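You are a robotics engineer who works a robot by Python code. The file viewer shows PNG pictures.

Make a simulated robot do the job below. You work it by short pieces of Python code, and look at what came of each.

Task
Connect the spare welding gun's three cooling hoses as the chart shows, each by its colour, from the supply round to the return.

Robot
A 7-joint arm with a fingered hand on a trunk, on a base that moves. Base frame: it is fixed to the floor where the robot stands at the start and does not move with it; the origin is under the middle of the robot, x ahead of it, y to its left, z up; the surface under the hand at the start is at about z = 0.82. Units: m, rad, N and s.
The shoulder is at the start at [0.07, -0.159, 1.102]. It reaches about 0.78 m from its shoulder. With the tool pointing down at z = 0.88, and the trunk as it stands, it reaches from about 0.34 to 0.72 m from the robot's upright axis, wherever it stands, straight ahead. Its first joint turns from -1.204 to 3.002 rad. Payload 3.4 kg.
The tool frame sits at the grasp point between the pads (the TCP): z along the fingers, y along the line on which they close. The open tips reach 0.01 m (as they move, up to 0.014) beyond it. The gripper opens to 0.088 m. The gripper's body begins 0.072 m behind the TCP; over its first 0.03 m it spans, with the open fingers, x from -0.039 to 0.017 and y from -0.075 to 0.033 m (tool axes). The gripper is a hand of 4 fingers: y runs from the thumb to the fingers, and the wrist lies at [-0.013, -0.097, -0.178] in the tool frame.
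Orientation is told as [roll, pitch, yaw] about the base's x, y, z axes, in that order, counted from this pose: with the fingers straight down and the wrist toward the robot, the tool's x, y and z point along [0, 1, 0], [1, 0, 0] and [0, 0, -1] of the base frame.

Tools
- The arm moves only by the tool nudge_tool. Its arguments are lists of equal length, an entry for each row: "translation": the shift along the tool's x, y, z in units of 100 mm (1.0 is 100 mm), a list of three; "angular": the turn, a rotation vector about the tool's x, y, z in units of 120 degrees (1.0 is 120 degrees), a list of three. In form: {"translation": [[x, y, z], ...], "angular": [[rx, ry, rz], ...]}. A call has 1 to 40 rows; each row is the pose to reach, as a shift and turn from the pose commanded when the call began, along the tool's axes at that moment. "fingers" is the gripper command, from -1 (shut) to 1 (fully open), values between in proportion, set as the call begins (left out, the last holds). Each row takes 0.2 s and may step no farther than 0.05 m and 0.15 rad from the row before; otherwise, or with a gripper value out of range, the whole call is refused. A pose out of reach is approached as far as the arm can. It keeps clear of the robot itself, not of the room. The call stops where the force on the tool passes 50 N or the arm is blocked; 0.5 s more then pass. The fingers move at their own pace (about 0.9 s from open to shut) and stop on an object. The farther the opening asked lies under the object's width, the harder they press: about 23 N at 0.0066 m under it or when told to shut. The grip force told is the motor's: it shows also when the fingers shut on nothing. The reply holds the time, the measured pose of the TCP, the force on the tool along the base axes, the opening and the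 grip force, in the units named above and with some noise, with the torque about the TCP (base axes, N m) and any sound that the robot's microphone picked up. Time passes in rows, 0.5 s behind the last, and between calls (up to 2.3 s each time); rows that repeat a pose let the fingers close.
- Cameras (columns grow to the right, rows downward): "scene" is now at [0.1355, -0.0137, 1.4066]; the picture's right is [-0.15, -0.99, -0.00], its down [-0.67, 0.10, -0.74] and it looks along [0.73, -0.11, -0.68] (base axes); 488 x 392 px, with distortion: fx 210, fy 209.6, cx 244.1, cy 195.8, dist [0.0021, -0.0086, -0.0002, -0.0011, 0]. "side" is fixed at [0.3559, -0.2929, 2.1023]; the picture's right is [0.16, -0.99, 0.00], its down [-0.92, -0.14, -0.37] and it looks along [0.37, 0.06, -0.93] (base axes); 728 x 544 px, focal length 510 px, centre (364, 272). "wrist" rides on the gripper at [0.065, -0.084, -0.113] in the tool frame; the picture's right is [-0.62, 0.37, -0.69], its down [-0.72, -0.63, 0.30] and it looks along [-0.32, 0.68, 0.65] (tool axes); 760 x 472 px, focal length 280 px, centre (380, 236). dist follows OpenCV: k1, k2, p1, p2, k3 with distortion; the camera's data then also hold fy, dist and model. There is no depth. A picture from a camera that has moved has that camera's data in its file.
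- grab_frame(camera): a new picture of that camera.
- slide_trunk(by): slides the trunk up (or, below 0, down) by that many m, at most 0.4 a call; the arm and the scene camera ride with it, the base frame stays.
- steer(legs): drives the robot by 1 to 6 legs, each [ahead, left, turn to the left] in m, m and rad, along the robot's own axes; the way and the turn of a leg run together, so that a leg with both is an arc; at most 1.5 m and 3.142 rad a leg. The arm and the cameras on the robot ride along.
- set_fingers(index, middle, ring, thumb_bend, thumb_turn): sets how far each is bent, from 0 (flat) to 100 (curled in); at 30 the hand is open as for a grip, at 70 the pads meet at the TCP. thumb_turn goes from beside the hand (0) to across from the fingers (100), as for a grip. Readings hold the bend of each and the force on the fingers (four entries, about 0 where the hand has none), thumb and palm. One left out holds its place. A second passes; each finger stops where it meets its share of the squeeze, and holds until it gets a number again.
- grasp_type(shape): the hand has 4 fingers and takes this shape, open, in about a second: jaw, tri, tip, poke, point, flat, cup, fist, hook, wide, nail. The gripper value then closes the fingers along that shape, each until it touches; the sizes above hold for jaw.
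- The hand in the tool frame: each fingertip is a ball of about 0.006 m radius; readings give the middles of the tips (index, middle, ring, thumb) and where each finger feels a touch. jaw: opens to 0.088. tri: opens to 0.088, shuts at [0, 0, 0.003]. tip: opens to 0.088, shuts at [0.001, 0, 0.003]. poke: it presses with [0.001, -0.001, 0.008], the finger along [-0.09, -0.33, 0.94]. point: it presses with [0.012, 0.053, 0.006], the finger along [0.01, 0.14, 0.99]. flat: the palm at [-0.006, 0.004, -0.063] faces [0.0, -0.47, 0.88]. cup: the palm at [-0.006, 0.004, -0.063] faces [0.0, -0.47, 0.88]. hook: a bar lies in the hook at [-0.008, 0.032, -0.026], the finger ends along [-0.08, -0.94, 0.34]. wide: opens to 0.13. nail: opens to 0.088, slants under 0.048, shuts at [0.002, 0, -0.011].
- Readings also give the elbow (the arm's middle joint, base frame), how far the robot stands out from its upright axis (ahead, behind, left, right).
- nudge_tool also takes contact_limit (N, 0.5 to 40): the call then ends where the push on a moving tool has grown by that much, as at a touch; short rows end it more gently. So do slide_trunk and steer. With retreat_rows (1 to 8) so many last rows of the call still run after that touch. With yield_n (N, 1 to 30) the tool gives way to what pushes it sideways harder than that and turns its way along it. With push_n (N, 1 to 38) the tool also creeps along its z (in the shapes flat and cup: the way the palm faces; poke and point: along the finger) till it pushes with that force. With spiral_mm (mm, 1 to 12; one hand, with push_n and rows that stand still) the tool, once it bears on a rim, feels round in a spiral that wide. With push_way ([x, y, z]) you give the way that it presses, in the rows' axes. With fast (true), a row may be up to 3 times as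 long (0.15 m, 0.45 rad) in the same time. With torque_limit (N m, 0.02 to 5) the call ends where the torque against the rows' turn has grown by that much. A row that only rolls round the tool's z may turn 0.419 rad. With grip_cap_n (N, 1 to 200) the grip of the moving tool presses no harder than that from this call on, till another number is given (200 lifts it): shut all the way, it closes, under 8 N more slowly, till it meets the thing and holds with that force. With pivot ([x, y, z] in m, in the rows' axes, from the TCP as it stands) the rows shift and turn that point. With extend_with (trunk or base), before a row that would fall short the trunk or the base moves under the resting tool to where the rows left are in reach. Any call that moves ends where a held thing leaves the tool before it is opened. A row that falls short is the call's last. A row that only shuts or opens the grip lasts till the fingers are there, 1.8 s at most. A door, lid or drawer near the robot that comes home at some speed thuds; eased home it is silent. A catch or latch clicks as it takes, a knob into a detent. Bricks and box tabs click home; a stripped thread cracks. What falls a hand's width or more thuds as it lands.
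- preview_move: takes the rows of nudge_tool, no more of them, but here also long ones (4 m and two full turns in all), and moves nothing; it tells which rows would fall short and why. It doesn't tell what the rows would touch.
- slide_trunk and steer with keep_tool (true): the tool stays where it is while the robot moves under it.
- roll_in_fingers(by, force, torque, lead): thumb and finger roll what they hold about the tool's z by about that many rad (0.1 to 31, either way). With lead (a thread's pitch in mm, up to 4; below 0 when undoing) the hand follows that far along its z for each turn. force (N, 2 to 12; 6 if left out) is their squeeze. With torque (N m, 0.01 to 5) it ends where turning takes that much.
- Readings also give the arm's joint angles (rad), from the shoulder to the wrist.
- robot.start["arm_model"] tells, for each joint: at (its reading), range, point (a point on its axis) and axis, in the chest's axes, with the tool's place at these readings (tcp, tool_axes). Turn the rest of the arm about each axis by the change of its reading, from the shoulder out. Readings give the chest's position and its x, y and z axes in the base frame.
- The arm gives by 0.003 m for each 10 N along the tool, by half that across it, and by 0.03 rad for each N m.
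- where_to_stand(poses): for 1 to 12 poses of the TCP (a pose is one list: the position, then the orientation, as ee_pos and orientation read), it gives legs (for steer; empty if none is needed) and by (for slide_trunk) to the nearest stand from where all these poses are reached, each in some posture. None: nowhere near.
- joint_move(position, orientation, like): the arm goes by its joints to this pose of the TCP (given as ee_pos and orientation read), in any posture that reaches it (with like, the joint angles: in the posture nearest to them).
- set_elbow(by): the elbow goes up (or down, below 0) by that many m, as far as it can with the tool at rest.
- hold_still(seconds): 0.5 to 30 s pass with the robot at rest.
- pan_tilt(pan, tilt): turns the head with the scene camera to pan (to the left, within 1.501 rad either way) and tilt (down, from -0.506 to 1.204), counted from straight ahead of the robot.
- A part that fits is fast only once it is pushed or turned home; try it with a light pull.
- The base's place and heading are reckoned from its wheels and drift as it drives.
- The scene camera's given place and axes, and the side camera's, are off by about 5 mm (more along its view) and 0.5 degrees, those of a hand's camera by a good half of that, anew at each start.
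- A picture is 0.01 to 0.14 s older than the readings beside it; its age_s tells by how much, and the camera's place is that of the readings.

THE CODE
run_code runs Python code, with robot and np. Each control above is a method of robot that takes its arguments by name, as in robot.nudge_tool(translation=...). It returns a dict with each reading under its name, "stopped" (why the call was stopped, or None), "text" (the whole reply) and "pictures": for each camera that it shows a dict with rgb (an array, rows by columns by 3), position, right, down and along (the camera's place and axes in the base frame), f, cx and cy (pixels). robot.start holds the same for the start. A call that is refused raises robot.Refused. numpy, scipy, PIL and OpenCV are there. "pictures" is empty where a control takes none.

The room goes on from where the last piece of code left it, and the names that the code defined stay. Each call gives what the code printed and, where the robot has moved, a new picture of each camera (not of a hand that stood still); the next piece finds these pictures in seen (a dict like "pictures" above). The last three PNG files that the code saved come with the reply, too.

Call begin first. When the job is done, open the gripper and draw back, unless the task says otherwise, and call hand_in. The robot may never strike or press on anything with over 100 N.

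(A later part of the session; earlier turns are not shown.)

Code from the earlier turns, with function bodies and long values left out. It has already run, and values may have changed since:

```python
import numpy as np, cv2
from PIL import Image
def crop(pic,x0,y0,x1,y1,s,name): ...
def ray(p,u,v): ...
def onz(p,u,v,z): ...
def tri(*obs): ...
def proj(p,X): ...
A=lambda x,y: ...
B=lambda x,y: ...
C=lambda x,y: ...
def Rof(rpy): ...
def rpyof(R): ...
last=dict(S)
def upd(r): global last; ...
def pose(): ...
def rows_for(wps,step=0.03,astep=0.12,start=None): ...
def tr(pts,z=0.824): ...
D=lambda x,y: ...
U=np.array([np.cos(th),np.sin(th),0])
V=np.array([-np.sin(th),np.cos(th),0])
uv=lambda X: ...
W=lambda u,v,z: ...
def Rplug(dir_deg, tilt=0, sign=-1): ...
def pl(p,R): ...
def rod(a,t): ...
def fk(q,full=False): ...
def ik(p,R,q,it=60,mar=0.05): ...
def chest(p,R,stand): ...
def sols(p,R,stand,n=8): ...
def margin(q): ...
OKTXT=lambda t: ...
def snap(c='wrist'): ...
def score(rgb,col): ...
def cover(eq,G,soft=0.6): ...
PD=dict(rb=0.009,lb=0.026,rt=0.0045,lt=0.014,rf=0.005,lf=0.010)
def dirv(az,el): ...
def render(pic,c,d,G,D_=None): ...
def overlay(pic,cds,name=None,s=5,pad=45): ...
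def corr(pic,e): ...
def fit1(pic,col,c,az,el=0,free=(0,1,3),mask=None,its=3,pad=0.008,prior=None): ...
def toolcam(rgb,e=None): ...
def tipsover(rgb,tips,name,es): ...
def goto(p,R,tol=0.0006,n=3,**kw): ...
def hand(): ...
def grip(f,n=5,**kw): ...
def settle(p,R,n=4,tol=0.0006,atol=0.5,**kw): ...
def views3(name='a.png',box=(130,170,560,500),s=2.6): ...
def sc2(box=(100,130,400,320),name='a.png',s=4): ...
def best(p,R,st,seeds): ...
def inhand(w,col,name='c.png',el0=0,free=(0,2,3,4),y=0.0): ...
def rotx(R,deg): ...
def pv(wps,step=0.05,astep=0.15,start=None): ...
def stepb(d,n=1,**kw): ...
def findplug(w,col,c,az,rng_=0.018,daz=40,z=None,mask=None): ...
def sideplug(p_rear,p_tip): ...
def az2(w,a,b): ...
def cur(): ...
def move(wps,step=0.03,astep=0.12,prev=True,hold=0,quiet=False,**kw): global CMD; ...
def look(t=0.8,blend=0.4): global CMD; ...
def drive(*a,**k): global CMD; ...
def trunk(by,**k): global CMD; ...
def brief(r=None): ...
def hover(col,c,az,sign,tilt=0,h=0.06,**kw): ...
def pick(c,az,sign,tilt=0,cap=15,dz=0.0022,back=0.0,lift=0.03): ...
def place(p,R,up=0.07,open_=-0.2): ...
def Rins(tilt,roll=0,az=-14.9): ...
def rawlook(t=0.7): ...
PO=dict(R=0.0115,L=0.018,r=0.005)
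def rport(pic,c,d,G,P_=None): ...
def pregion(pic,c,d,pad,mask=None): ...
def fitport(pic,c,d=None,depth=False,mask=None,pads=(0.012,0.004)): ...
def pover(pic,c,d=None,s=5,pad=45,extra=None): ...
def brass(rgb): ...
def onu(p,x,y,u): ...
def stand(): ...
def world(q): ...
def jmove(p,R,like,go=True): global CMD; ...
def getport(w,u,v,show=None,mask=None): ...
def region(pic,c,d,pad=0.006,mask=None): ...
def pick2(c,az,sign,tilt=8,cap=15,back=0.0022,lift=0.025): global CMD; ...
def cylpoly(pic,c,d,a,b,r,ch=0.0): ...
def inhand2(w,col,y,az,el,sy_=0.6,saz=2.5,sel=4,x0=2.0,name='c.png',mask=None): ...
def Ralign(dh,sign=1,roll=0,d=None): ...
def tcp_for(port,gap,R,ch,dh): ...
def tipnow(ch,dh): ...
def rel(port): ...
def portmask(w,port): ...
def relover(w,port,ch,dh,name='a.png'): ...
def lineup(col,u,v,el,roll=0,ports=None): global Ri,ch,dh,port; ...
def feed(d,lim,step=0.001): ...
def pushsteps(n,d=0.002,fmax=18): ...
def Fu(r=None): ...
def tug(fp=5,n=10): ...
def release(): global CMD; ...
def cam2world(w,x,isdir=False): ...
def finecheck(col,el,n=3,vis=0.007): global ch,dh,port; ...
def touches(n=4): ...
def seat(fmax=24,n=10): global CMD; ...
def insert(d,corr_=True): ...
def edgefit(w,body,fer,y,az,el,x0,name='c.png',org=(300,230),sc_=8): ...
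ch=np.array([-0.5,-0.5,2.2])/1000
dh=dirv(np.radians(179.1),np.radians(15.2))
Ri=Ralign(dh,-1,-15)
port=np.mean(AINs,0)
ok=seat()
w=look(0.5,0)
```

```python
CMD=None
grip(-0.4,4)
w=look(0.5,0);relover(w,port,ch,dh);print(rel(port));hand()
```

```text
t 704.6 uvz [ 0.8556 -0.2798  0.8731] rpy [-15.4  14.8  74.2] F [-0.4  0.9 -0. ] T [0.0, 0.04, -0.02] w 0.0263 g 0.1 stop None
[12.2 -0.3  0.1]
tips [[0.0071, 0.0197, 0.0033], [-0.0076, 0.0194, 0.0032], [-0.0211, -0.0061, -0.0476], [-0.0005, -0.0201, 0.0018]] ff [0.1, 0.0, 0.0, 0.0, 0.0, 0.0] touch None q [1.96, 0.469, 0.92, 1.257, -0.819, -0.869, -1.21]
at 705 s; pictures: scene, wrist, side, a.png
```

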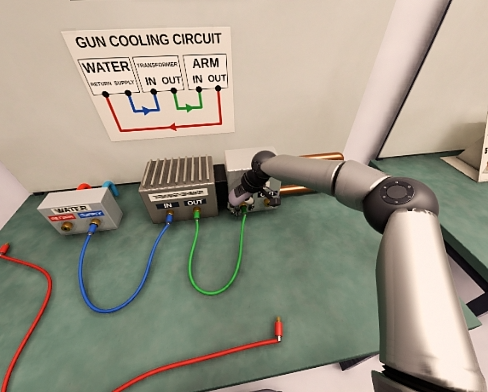

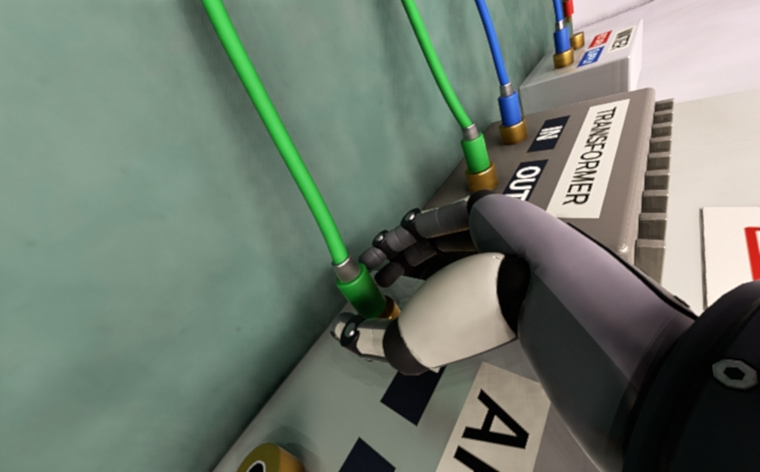

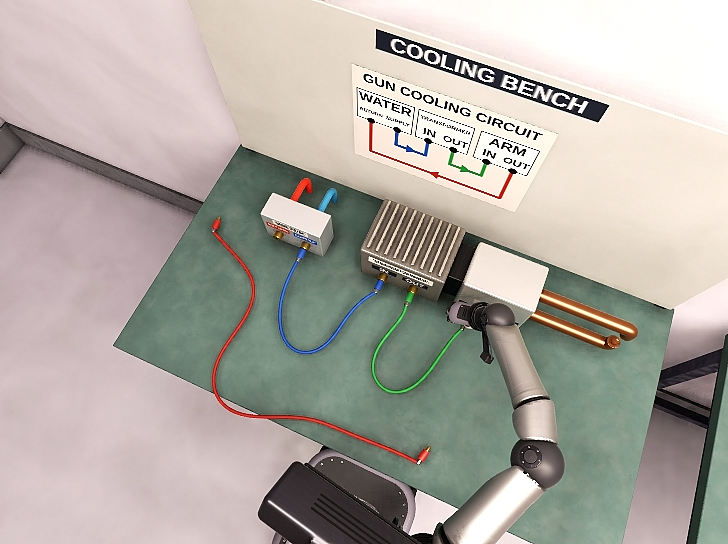

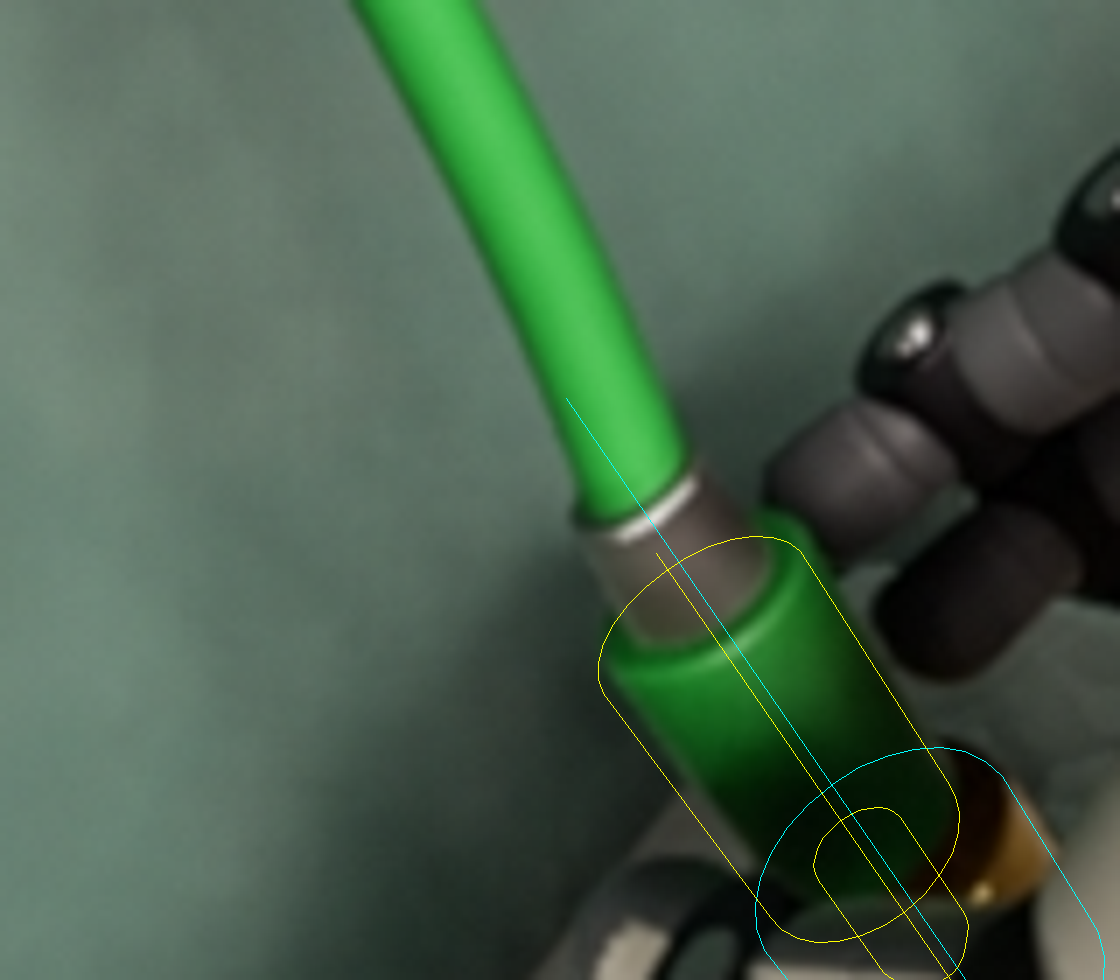

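```python
p,R=pose()
CMD=None
move([(p-0.004*U+0.0005*V,R)],step=0.002,hold=3,prev=False)
w=look(0.5,0);print(rel(port))
grip(-1,5,grip_cap_n=14);hand()
w=look(0.5,0);relover(w,port,ch,dh);print(rel(port),Fu())
```

```text
t 706.4 uvz [ 0.8512 -0.2794  0.8735] rpy [-15.4  14.8  74.2] F [-0.2 -0.1 -0. ] T [-0.01, 0.01, 0.0] w 0.0263 g 0.1 stop None
[7.8 0.1 0.5]
t 709.0 uvz [ 0.8514 -0.2792  0.8735] rpy [-15.5  14.8  74.2] F [0.4 0.9 0.1] T [-0.02, -0.07, -0.03] w 0.0106 g 14.1 stop None
tips [[0.008, 0.0107, 0.0044], [-0.0069, 0.0113, 0.0042], [-0.0212, -0.0063, -0.054], [0.0007, -0.0119, 0.0019]] ff [7.0, 7.1, 0.1, 0.0, 12.4, 0.0] touch [[0.0082, 0.0075, 0.0031], [-0.0061, 0.0084, 0.0037], None, [-0.0004, -0.0088, 0.0021]] q [1.97, 0.478, 0.915, 1.283, -0.824, -0.859, -1.197]
[7.9 0.4 0.5] [1.1727 1.6986 0.28  ]
at 710 s; pictures: scene, wrist, side, a.png
```

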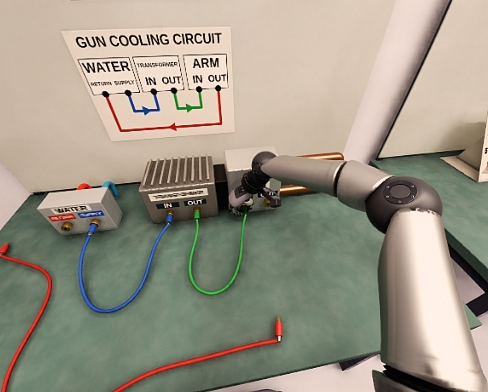

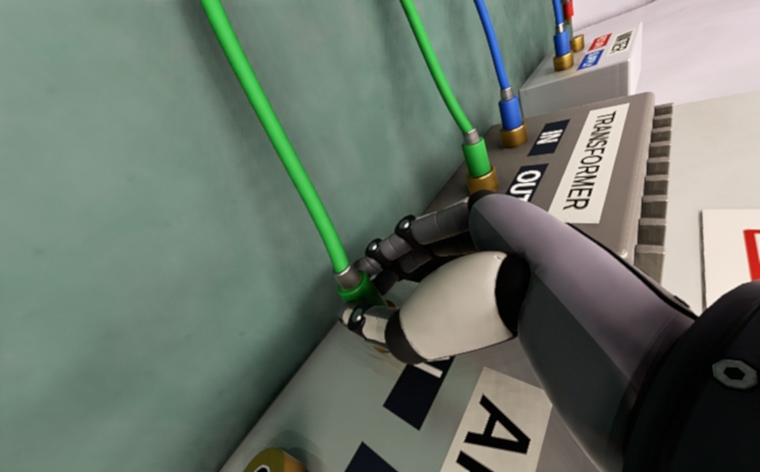

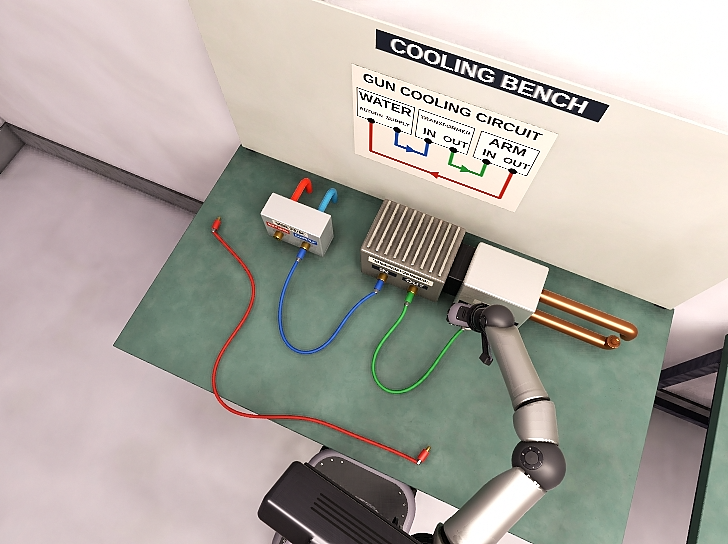

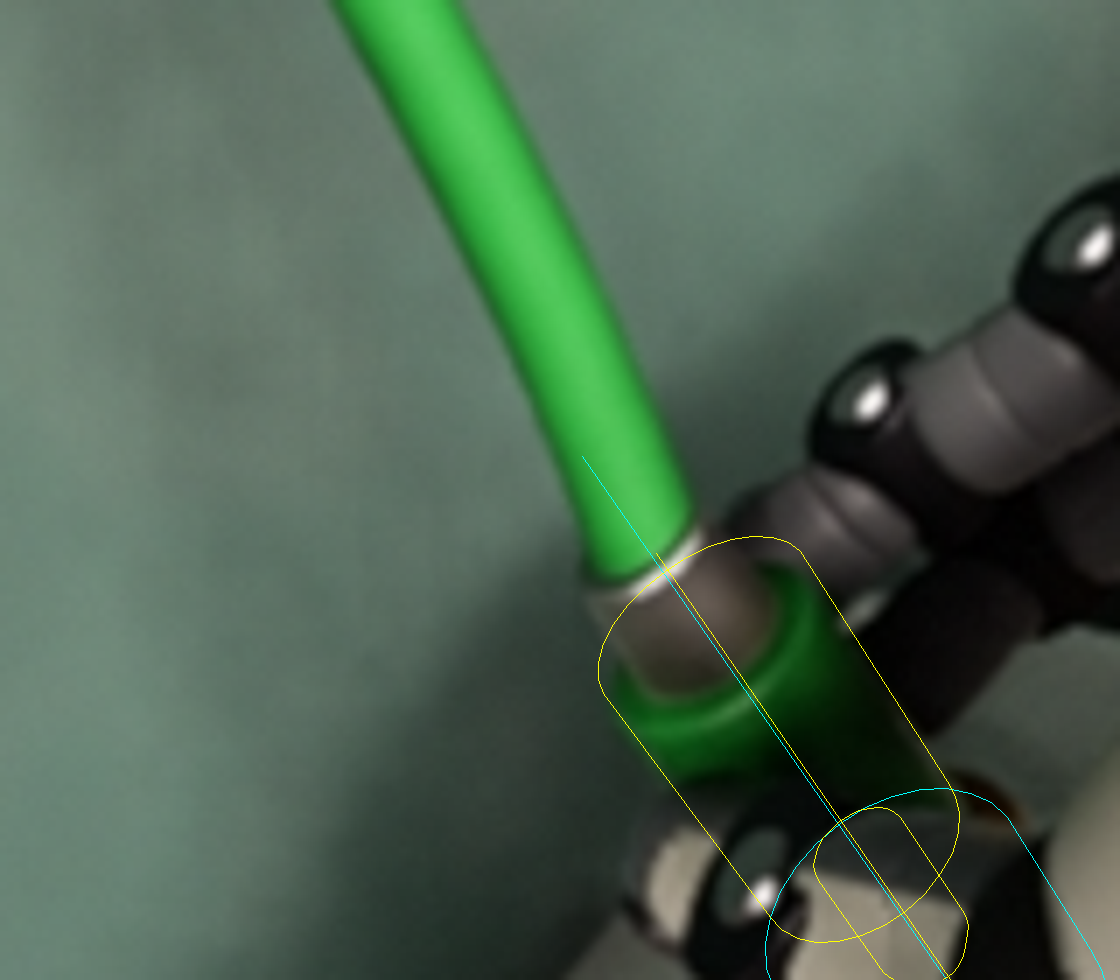

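```python
ok=seat(n=12);print(ok)
w=look(0.5,0);relover(w,port,ch,dh)
```

```text
0 rel [7.9 2.  0.8] F [-0.9  1.3  0.2] T [0.0, -0.04, 0.02] w 0.0105 g 13.6 None None
1 rel [8.8 1.6 1.2] F [-4.7  1.3 -0.2] T [0.05, 0.01, -0.01] w 0.0093 g 21.8 None None
2 rel [9.6 1.8 0.6] F [-7.   0.3  0.5] T [0.01, -0.01, -0.02] w 0.0091 g 21.9 None None
3 rel [10.9  2.   2.1] F [-9.2  1.6  0.1] T [0.03, 0.04, 0.03] w 0.009 g 22.1 None None
4 rel [12.   2.3  2.2] F [-11.4   2.    0.7] T [0.01, 0.02, 0.07] w 0.0088 g 21.5 None None
5 rel [12.4  2.5  2.1] F [-13.7   1.6   0.2] T [0.04, 0.06, 0.07] w 0.0086 g 22.2 None None
6 rel [12.7  2.8  1.6] F [-18.3   2.2   0.3] T [0.04, 0.13, 0.11] w 0.0096 g 22.4 None snap
tips [[0.0055, 0.0114, 0.0035], [-0.0085, 0.0103, 0.0033], [-0.0205, -0.0026, -0.0553], [0.0031, -0.0122, 0.002]] ff [12.9, 21.9, 0.0, 0.0, 21.3, 0.1] touch [[0.0066, 0.0084, 0.0034], [-0.0092, 0.0075, 0.0064], None, [0.0025, -0.0078, 0.0019]] q [1.939, 0.445, 0.932, 1.201, -0.798, -0.901, -1.237]
True
at 715 s; pictures: scene, wrist, side, a.png
```

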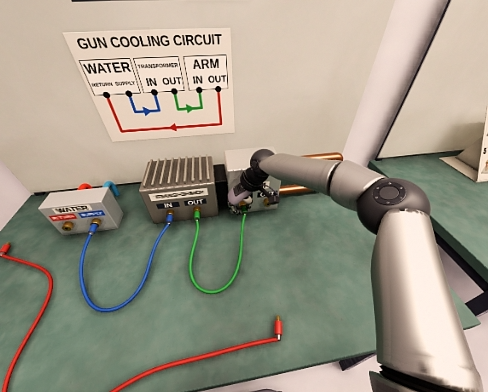

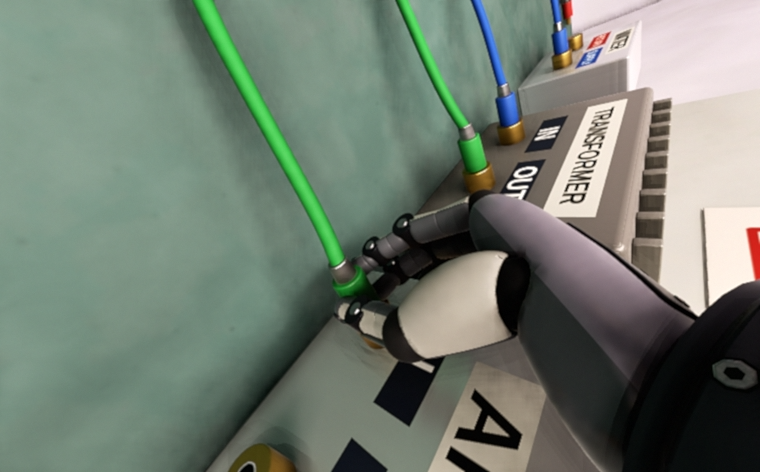

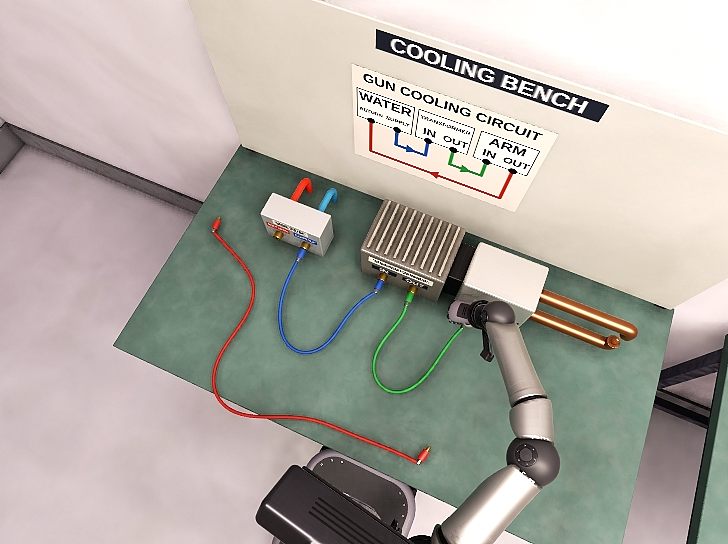

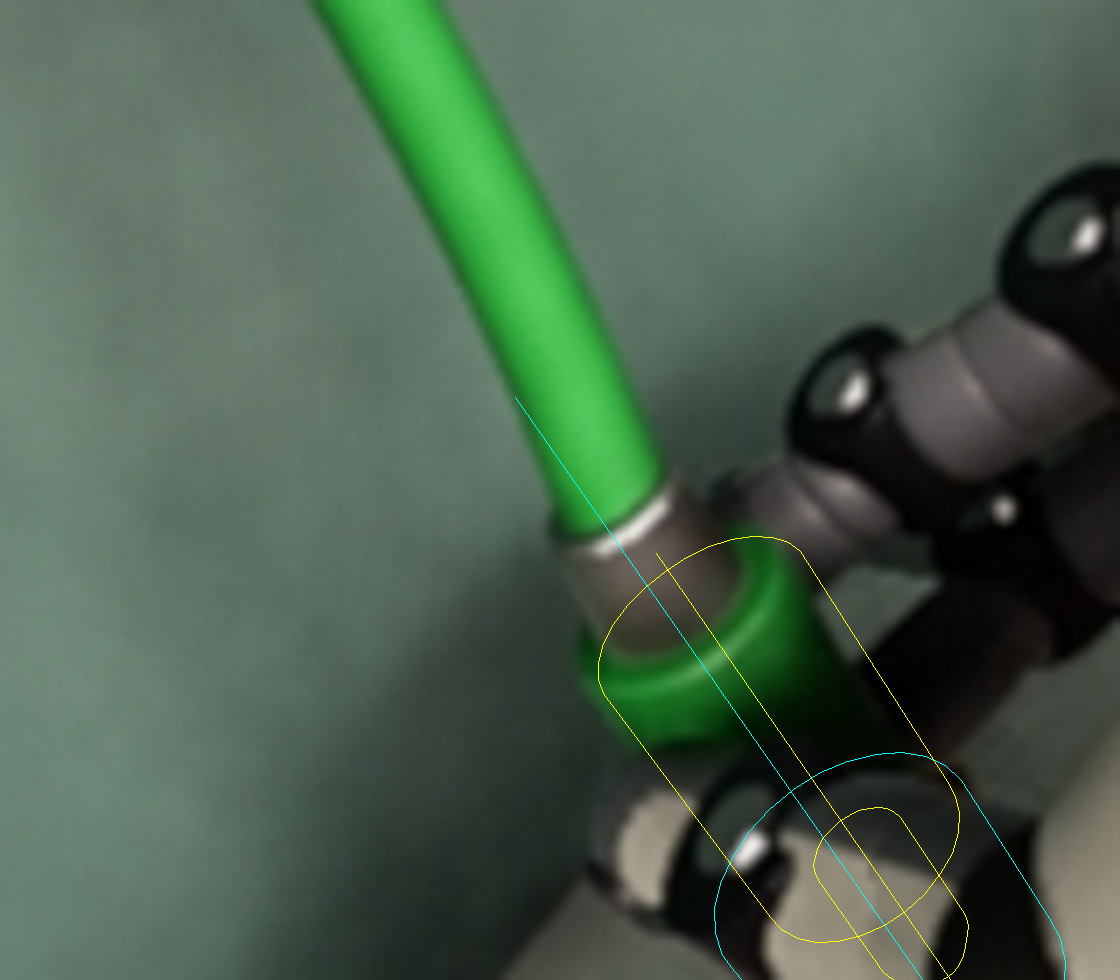

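```python
ok=tug(fp=7,n=14);print(ok)
if ok:
    release();w=look();crop(w,230,200,530,440,4,'a.png')
```

```text
pull 0 [13.   3.6  2.5] [-15.1   1.6   0.3] None None
 pull 1 [12.8  3.5  2.5] [-10.3   2.4   1.8] None None
 pull 2 [12.7  3.5  2.6] [-8.5  1.4  0.5] None None
 pull 3 [12.6  2.   1.1] [-6.6  2.8  0.1] None None
 pull 4 [12.7  1.8  1. ] [-3.4  1.4  2.3] None None
 pull 5 [11.6  2.4  1.2] [-1.4  3.3  1.3] None None
 pull 6 [11.1  2.3  1.2] [-0.3  3.7  0.5] None None
 pull 7 [9.9 0.8 0.9] [1.4 3.7 0.7] None None
 pull 8 [10.3  0.6  0.3] [4.5 3.5 0.3] None None
 pull 9 [9.3 1.3 0.3] [6.5 3.  0.6] None None
 pull 10 [9.  0.9 0.6] [6.9 2.8 0. ] None None
 pull 11 [9.  1.  1.9] [ 8.7  2.5 -0.2] None None
 rest [ 5.9  2.3 -0.1]
True
t 726.9 uvz [ 0.8519 -0.2787  0.8752] rpy [-15.6  14.6  74.2] F [ 1.   0.7 -0.1] T [-0.01, 0.04, 0.01] w 0.0318 g 0.2 stop None
t 730.0 uvz [ 0.7985 -0.2788  0.9137] rpy [-15.8  14.6  74.2] F [-0.4 -0.4  0.7] T [-0.03, 0.05, 0.01] w 0.0318 g 0.1 stop None
at 731 s; pictures: scene, wrist, side, a.png
```

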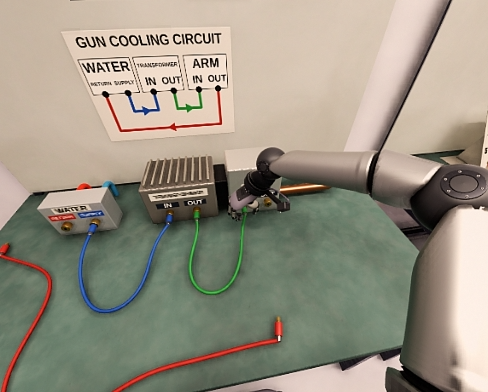

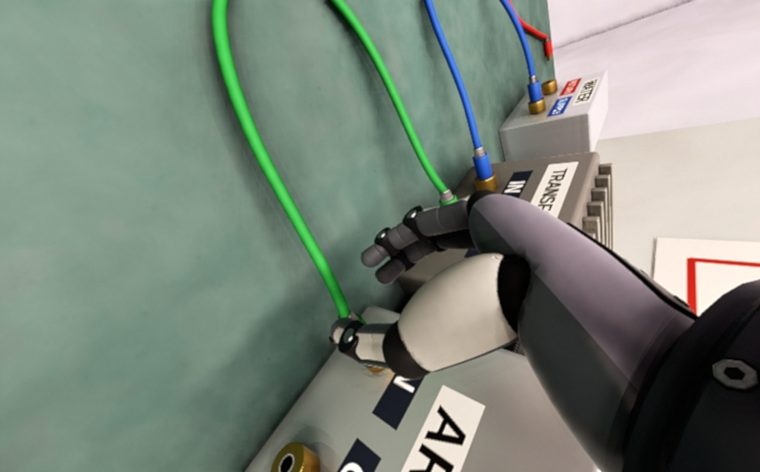

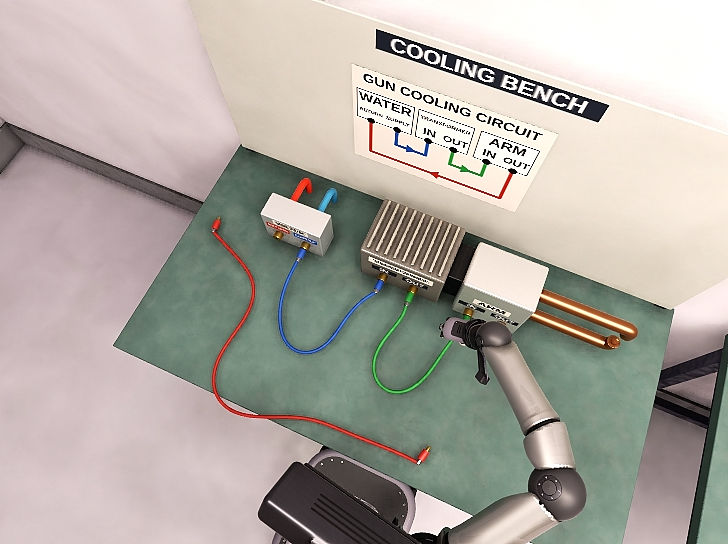

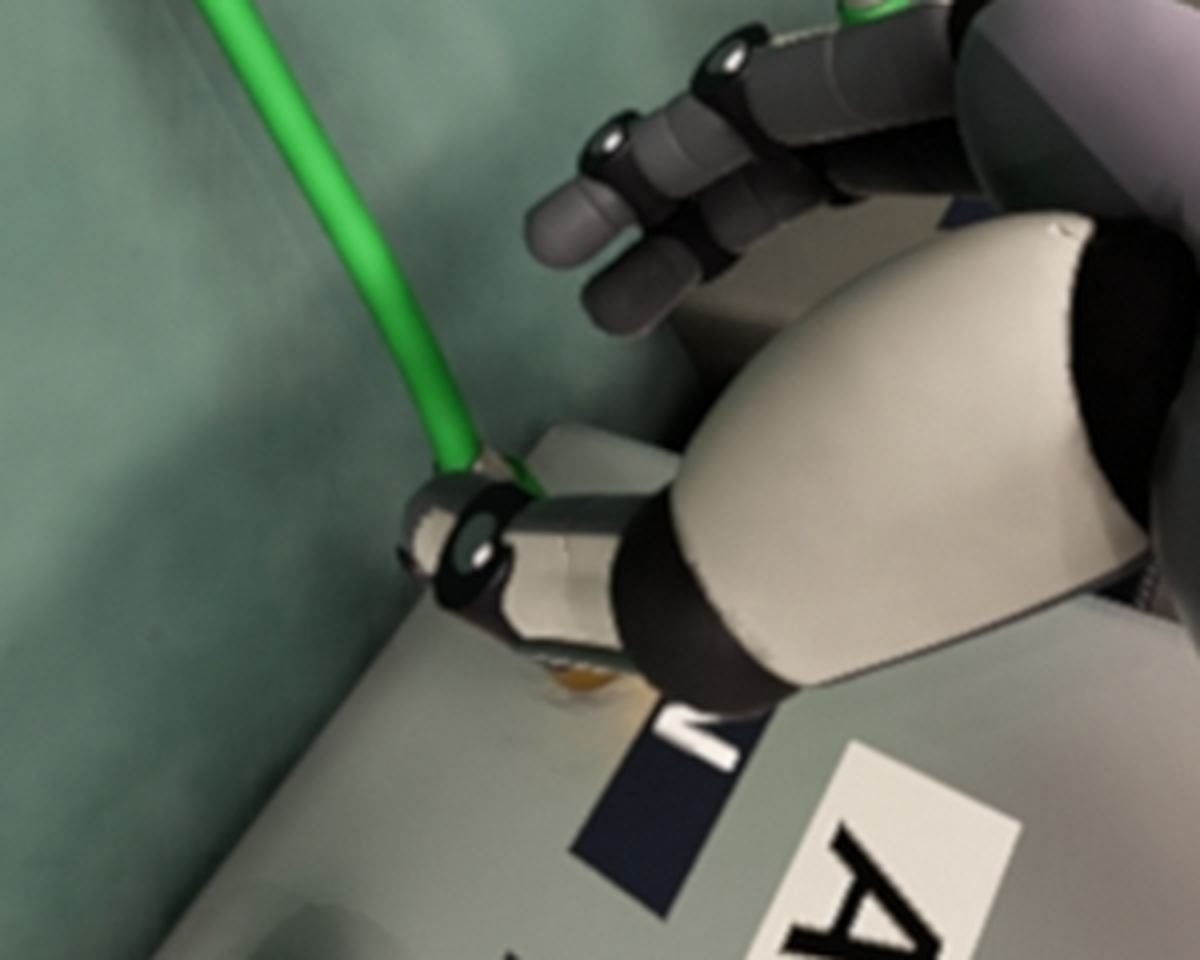

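```python
p,R=cur()
move([(W(0.81,-0.33,0.915),R),(W(0.84,-0.39,0.895),R)],step=0.012,contact_limit=4,hold=1)
w=look();crop(w,400,90,580,240,6,'a.png')
```

```text
t 736.1 uvz [ 0.8388 -0.3909  0.895 ] rpy [-15.6  14.6  74.2] F [-0.1  0.2  0.2] T [-0.03, 0.0, -0.03] w 0.0318 g 0.1 stop None
at 737 s; pictures: scene, wrist, side, a.png
```

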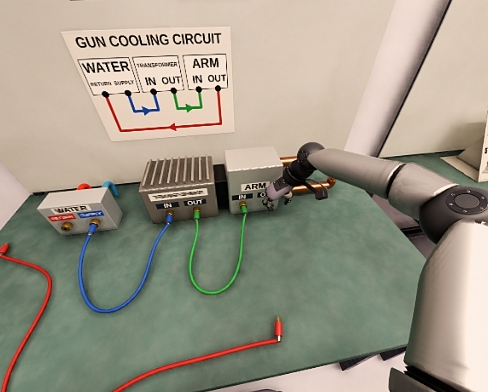

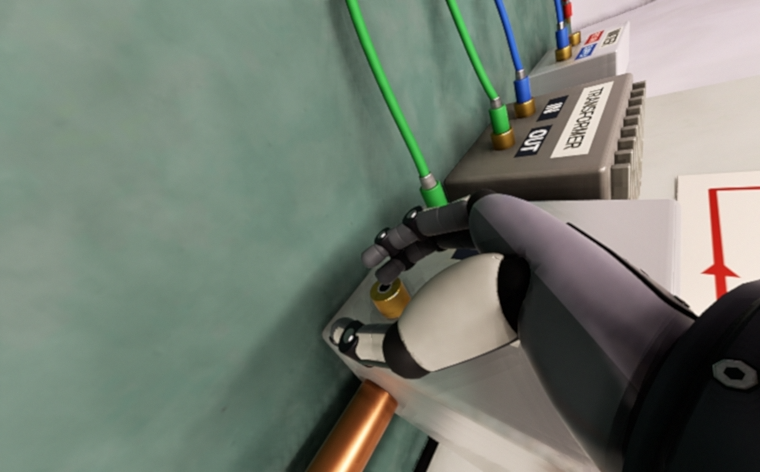

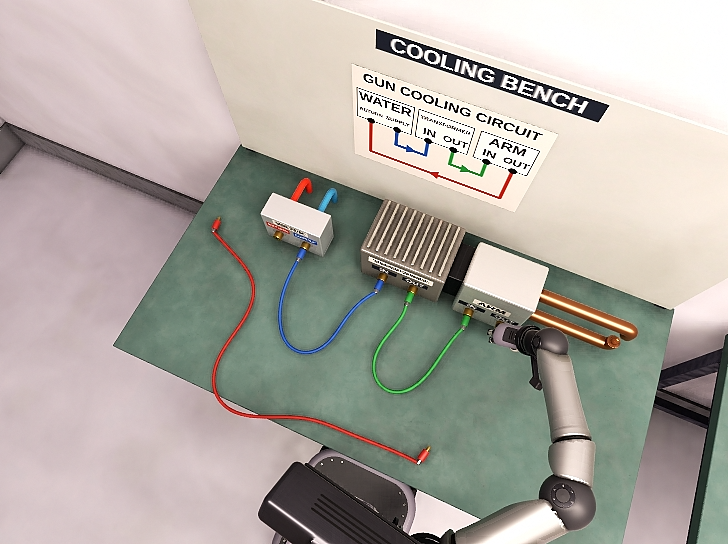

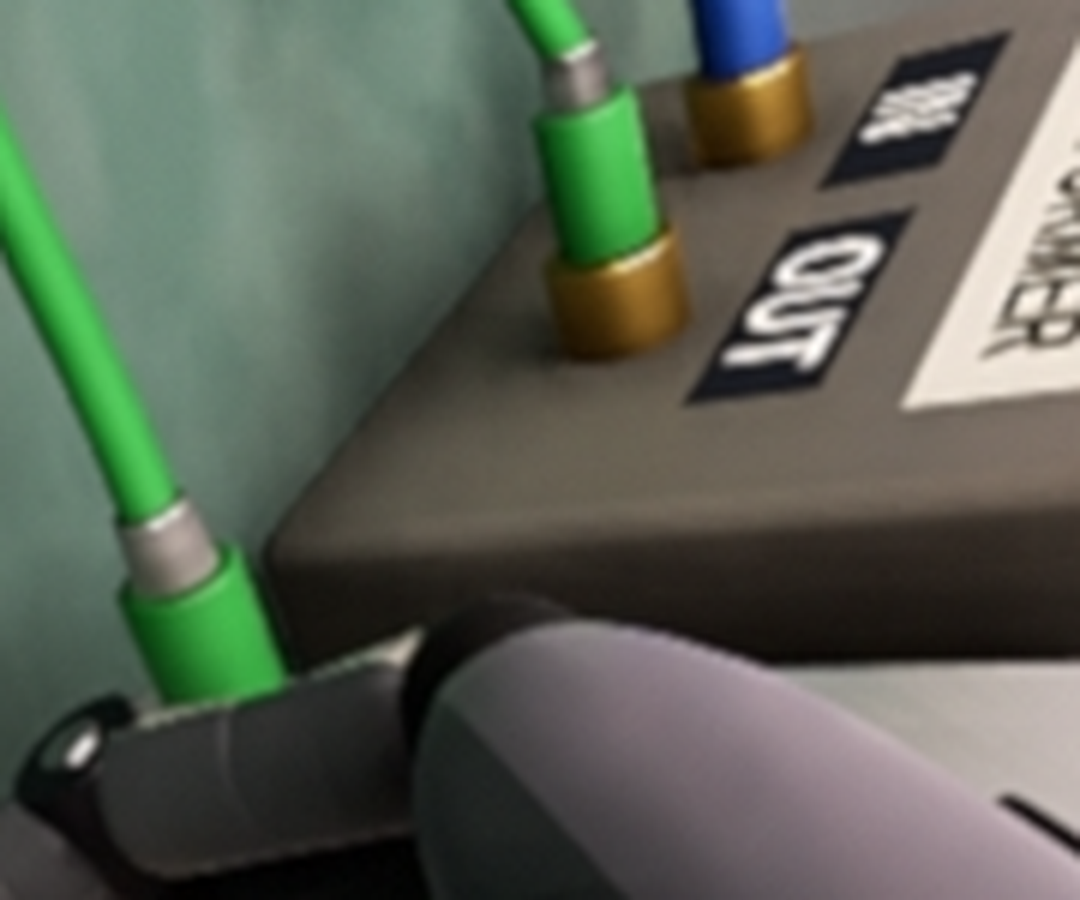

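```python
p,R=cur()
move([(W(0.84,-0.45,0.895),R),(W(0.855,-0.455,0.895),R)],step=0.012,contact_limit=4,hold=1)
w=look();crop(w,410,70,590,220,6,'a.png')
```

```text
t 740.4 uvz [ 0.853  -0.455   0.8937] rpy [-15.5  14.6  74.1] F [-0.5 -0.3  0.2] T [0.01, 0.0, 0.01] w 0.0318 g 0.1 stop None
at 741 s; pictures: scene, wrist, side, a.png
```

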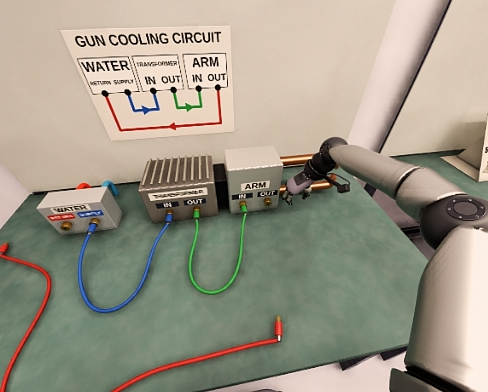

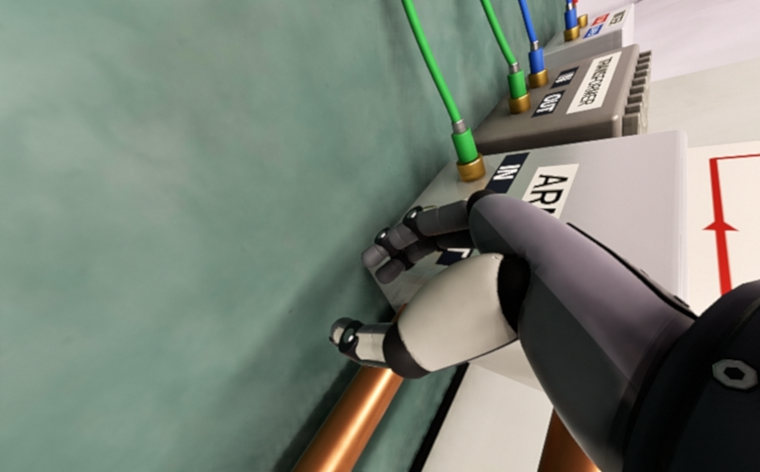

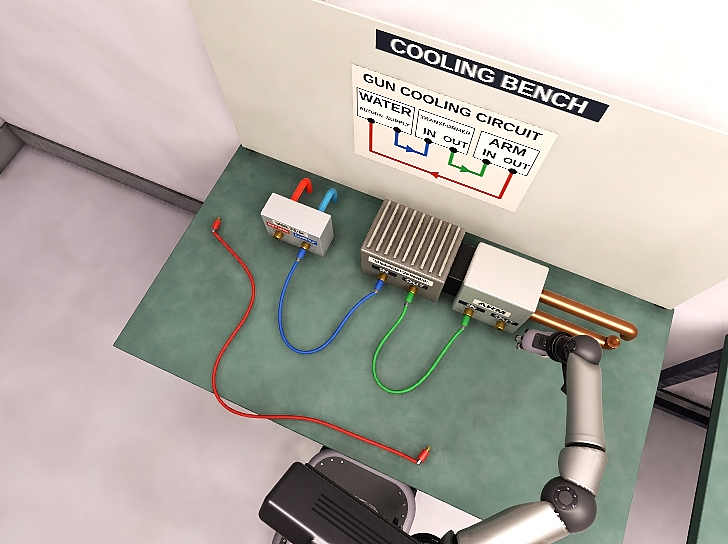

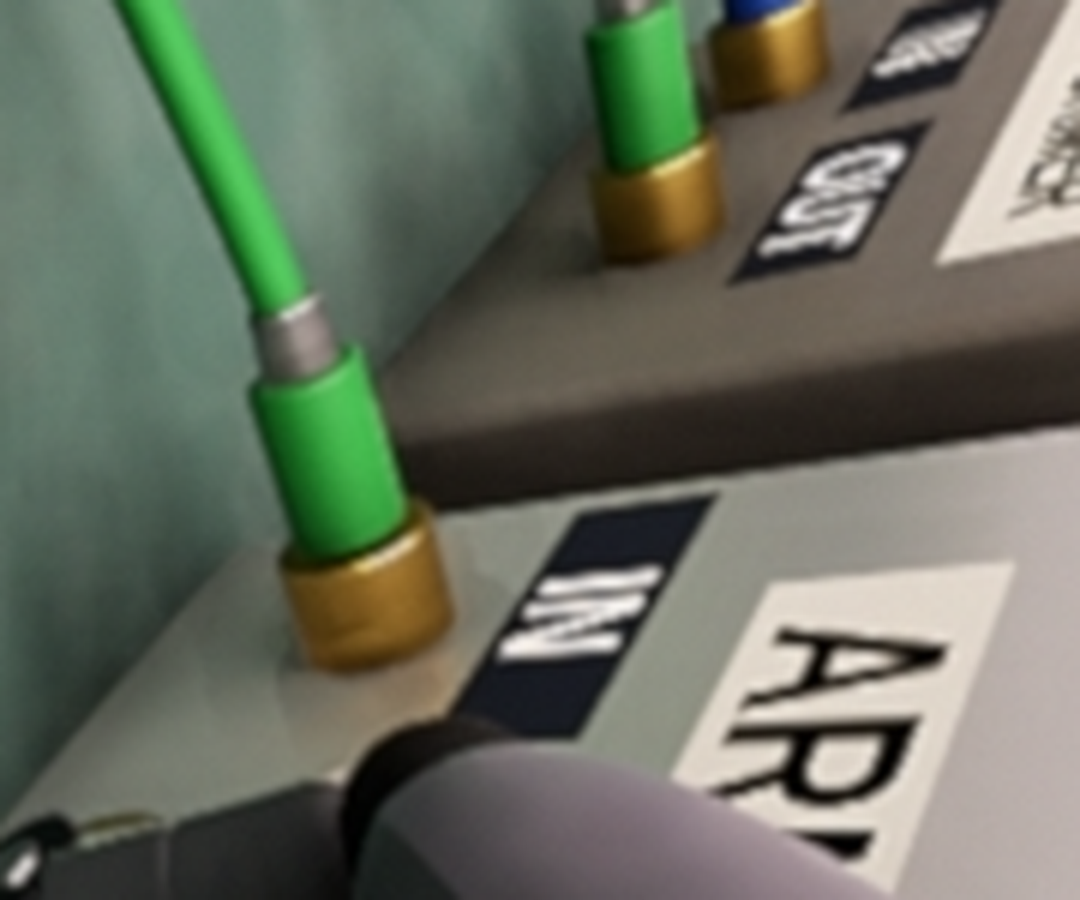

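```python
print(PO,PD)
def seatover(w,port,name,s=14,half=38):
    c=proj(w,np.array([port-0.008*U]))[0];x0,y0=int(c[0]-half),int(c[1]-half)
    im=np.array(Image.fromarray(w['rgb']).crop((x0,y0,x0+2*half,y0+2*half)).resize((2*half*s,2*half*s),Image.BICUBIC))
    L=lambda q,c,cl=True:cv2.polylines(im,[np.round((q-[x0,y0])*s).astype(np.int32)],cl,c,1)
    L(cylpoly(w,port,U,0,PO['L'],PO['R'])[0],(0,255,255))
    L(cylpoly(w,port,U,-0.026,0,PD['rb'])[0],(255,0,0))
    th=np.linspace(0,2*np.pi,60);Z=np.array([0,0,1.])
    for off,r,cc in [(0,PD['rb'],(255,0,255)),(0,PO['R'],(0,255,255)),(-0.026,PD['rb'],(255,0,255))]:
        L(proj(w,port+off*U+r*(np.outer(np.cos(th),V)+np.outer(np.sin(th),Z))),cc)
    Image.fromarray(im).save(name)
pa=getport(w,0.8714,-0.2806);seatover(w,pa,'a.png')
pt=getport(w,0.8714,-0.13);seatover(w,pt,'b.png',s=18,half=28)
```

```text
{'R': 0.0116, 'L': 0.018, 'r': 0.0055} {'rb': 0.0086, 'lb': 0.026, 'rt': 0.004, 'lt': 0.014, 'rf': 0.0053, 'lf': 0.01}
port [ 0.8704 -0.2796  0.8712] 0.279
port [ 0.8691 -0.1287  0.8712] 0.229
at 741 s; pictures: a.png, b.png
```

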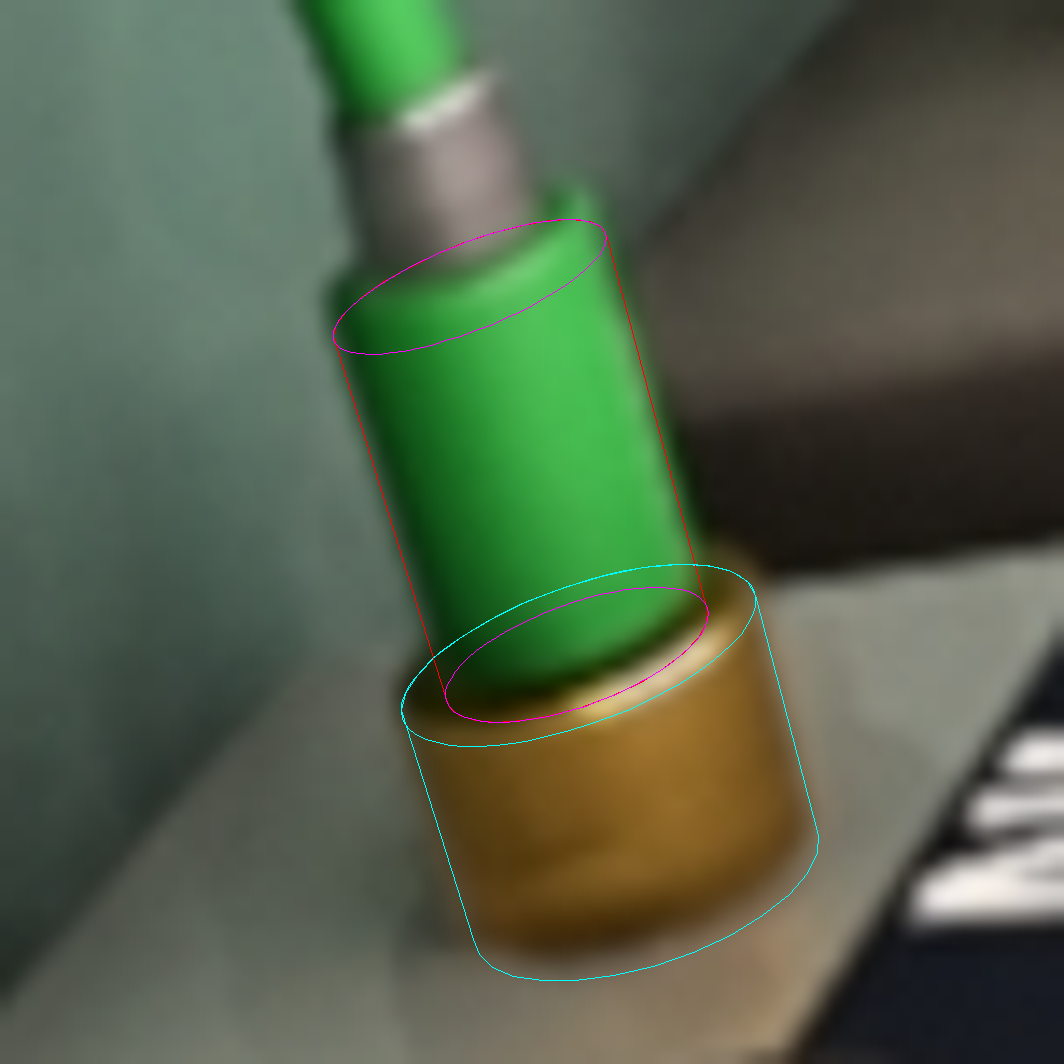

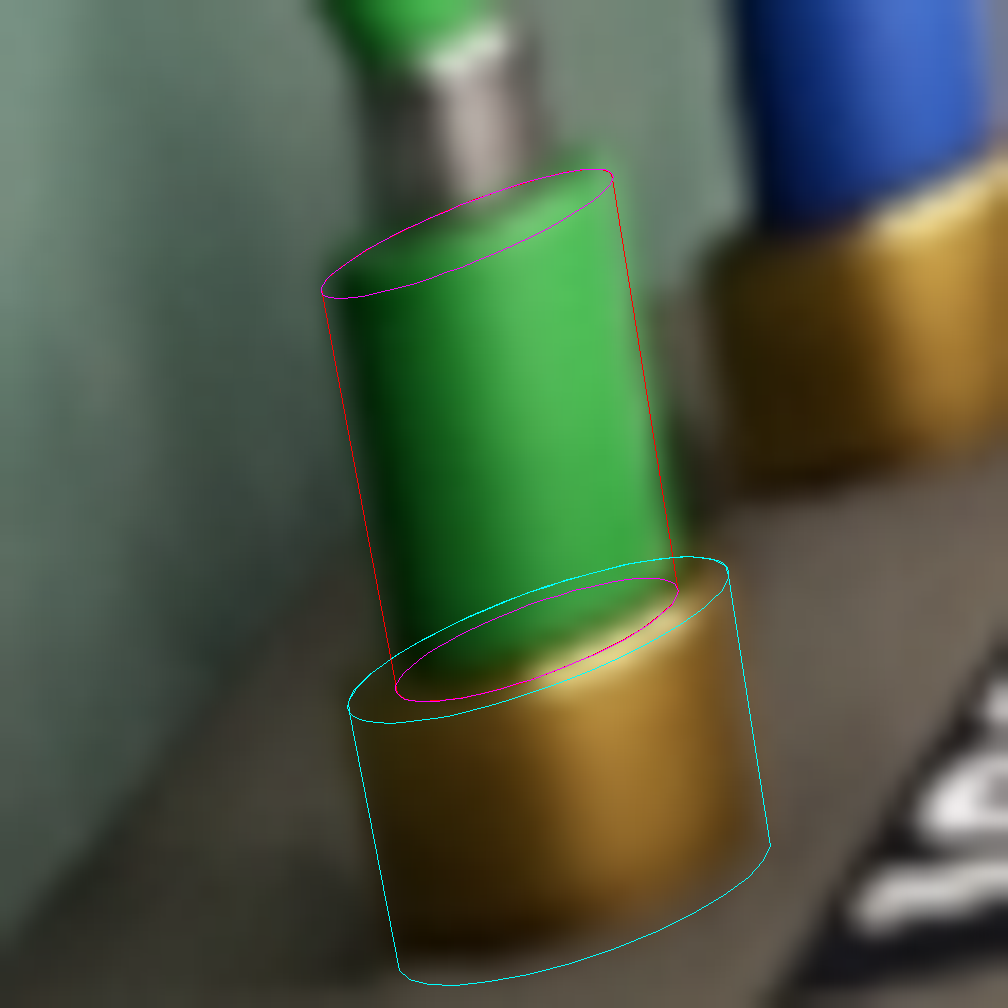

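```python
p,R=cur();R=Ri
move([(W(0.81,-0.45,0.915),R),(W(0.80,-0.279,0.915),R)],step=0.02,hold=1)
pg=tcp_for(port,-0.006,Ri,ch,dh)+0.0012*V+[0,0,0.0005];print(uv(pg))
move([(pg-0.012*U+[0,0,0.016],R),(pg,R)],step=0.005,contact_limit=4,hold=2)
w=look(0.5,0);print(rel(port));relover(w,port,ch,dh)
```

```text
t 744.2 uvz [ 0.7991 -0.2805  0.915 ] rpy [-15.2  14.9  74.2] F [ 0.6 -0.6  0.5] T [0.0, -0.02, -0.02] w 0.0318 g 0.0 stop None
[ 0.8494 -0.2783  0.8735]
t 747.6 uvz [ 0.848  -0.2784  0.8731] rpy [-15.2  14.9  74.3] F [-0.   0.3 -0.4] T [0.02, 0.0, 0.0] w 0.0318 g 0.0 stop None
[4.6 1.4 0. ]
at 748 s; pictures: scene, wrist, side, a.png
```

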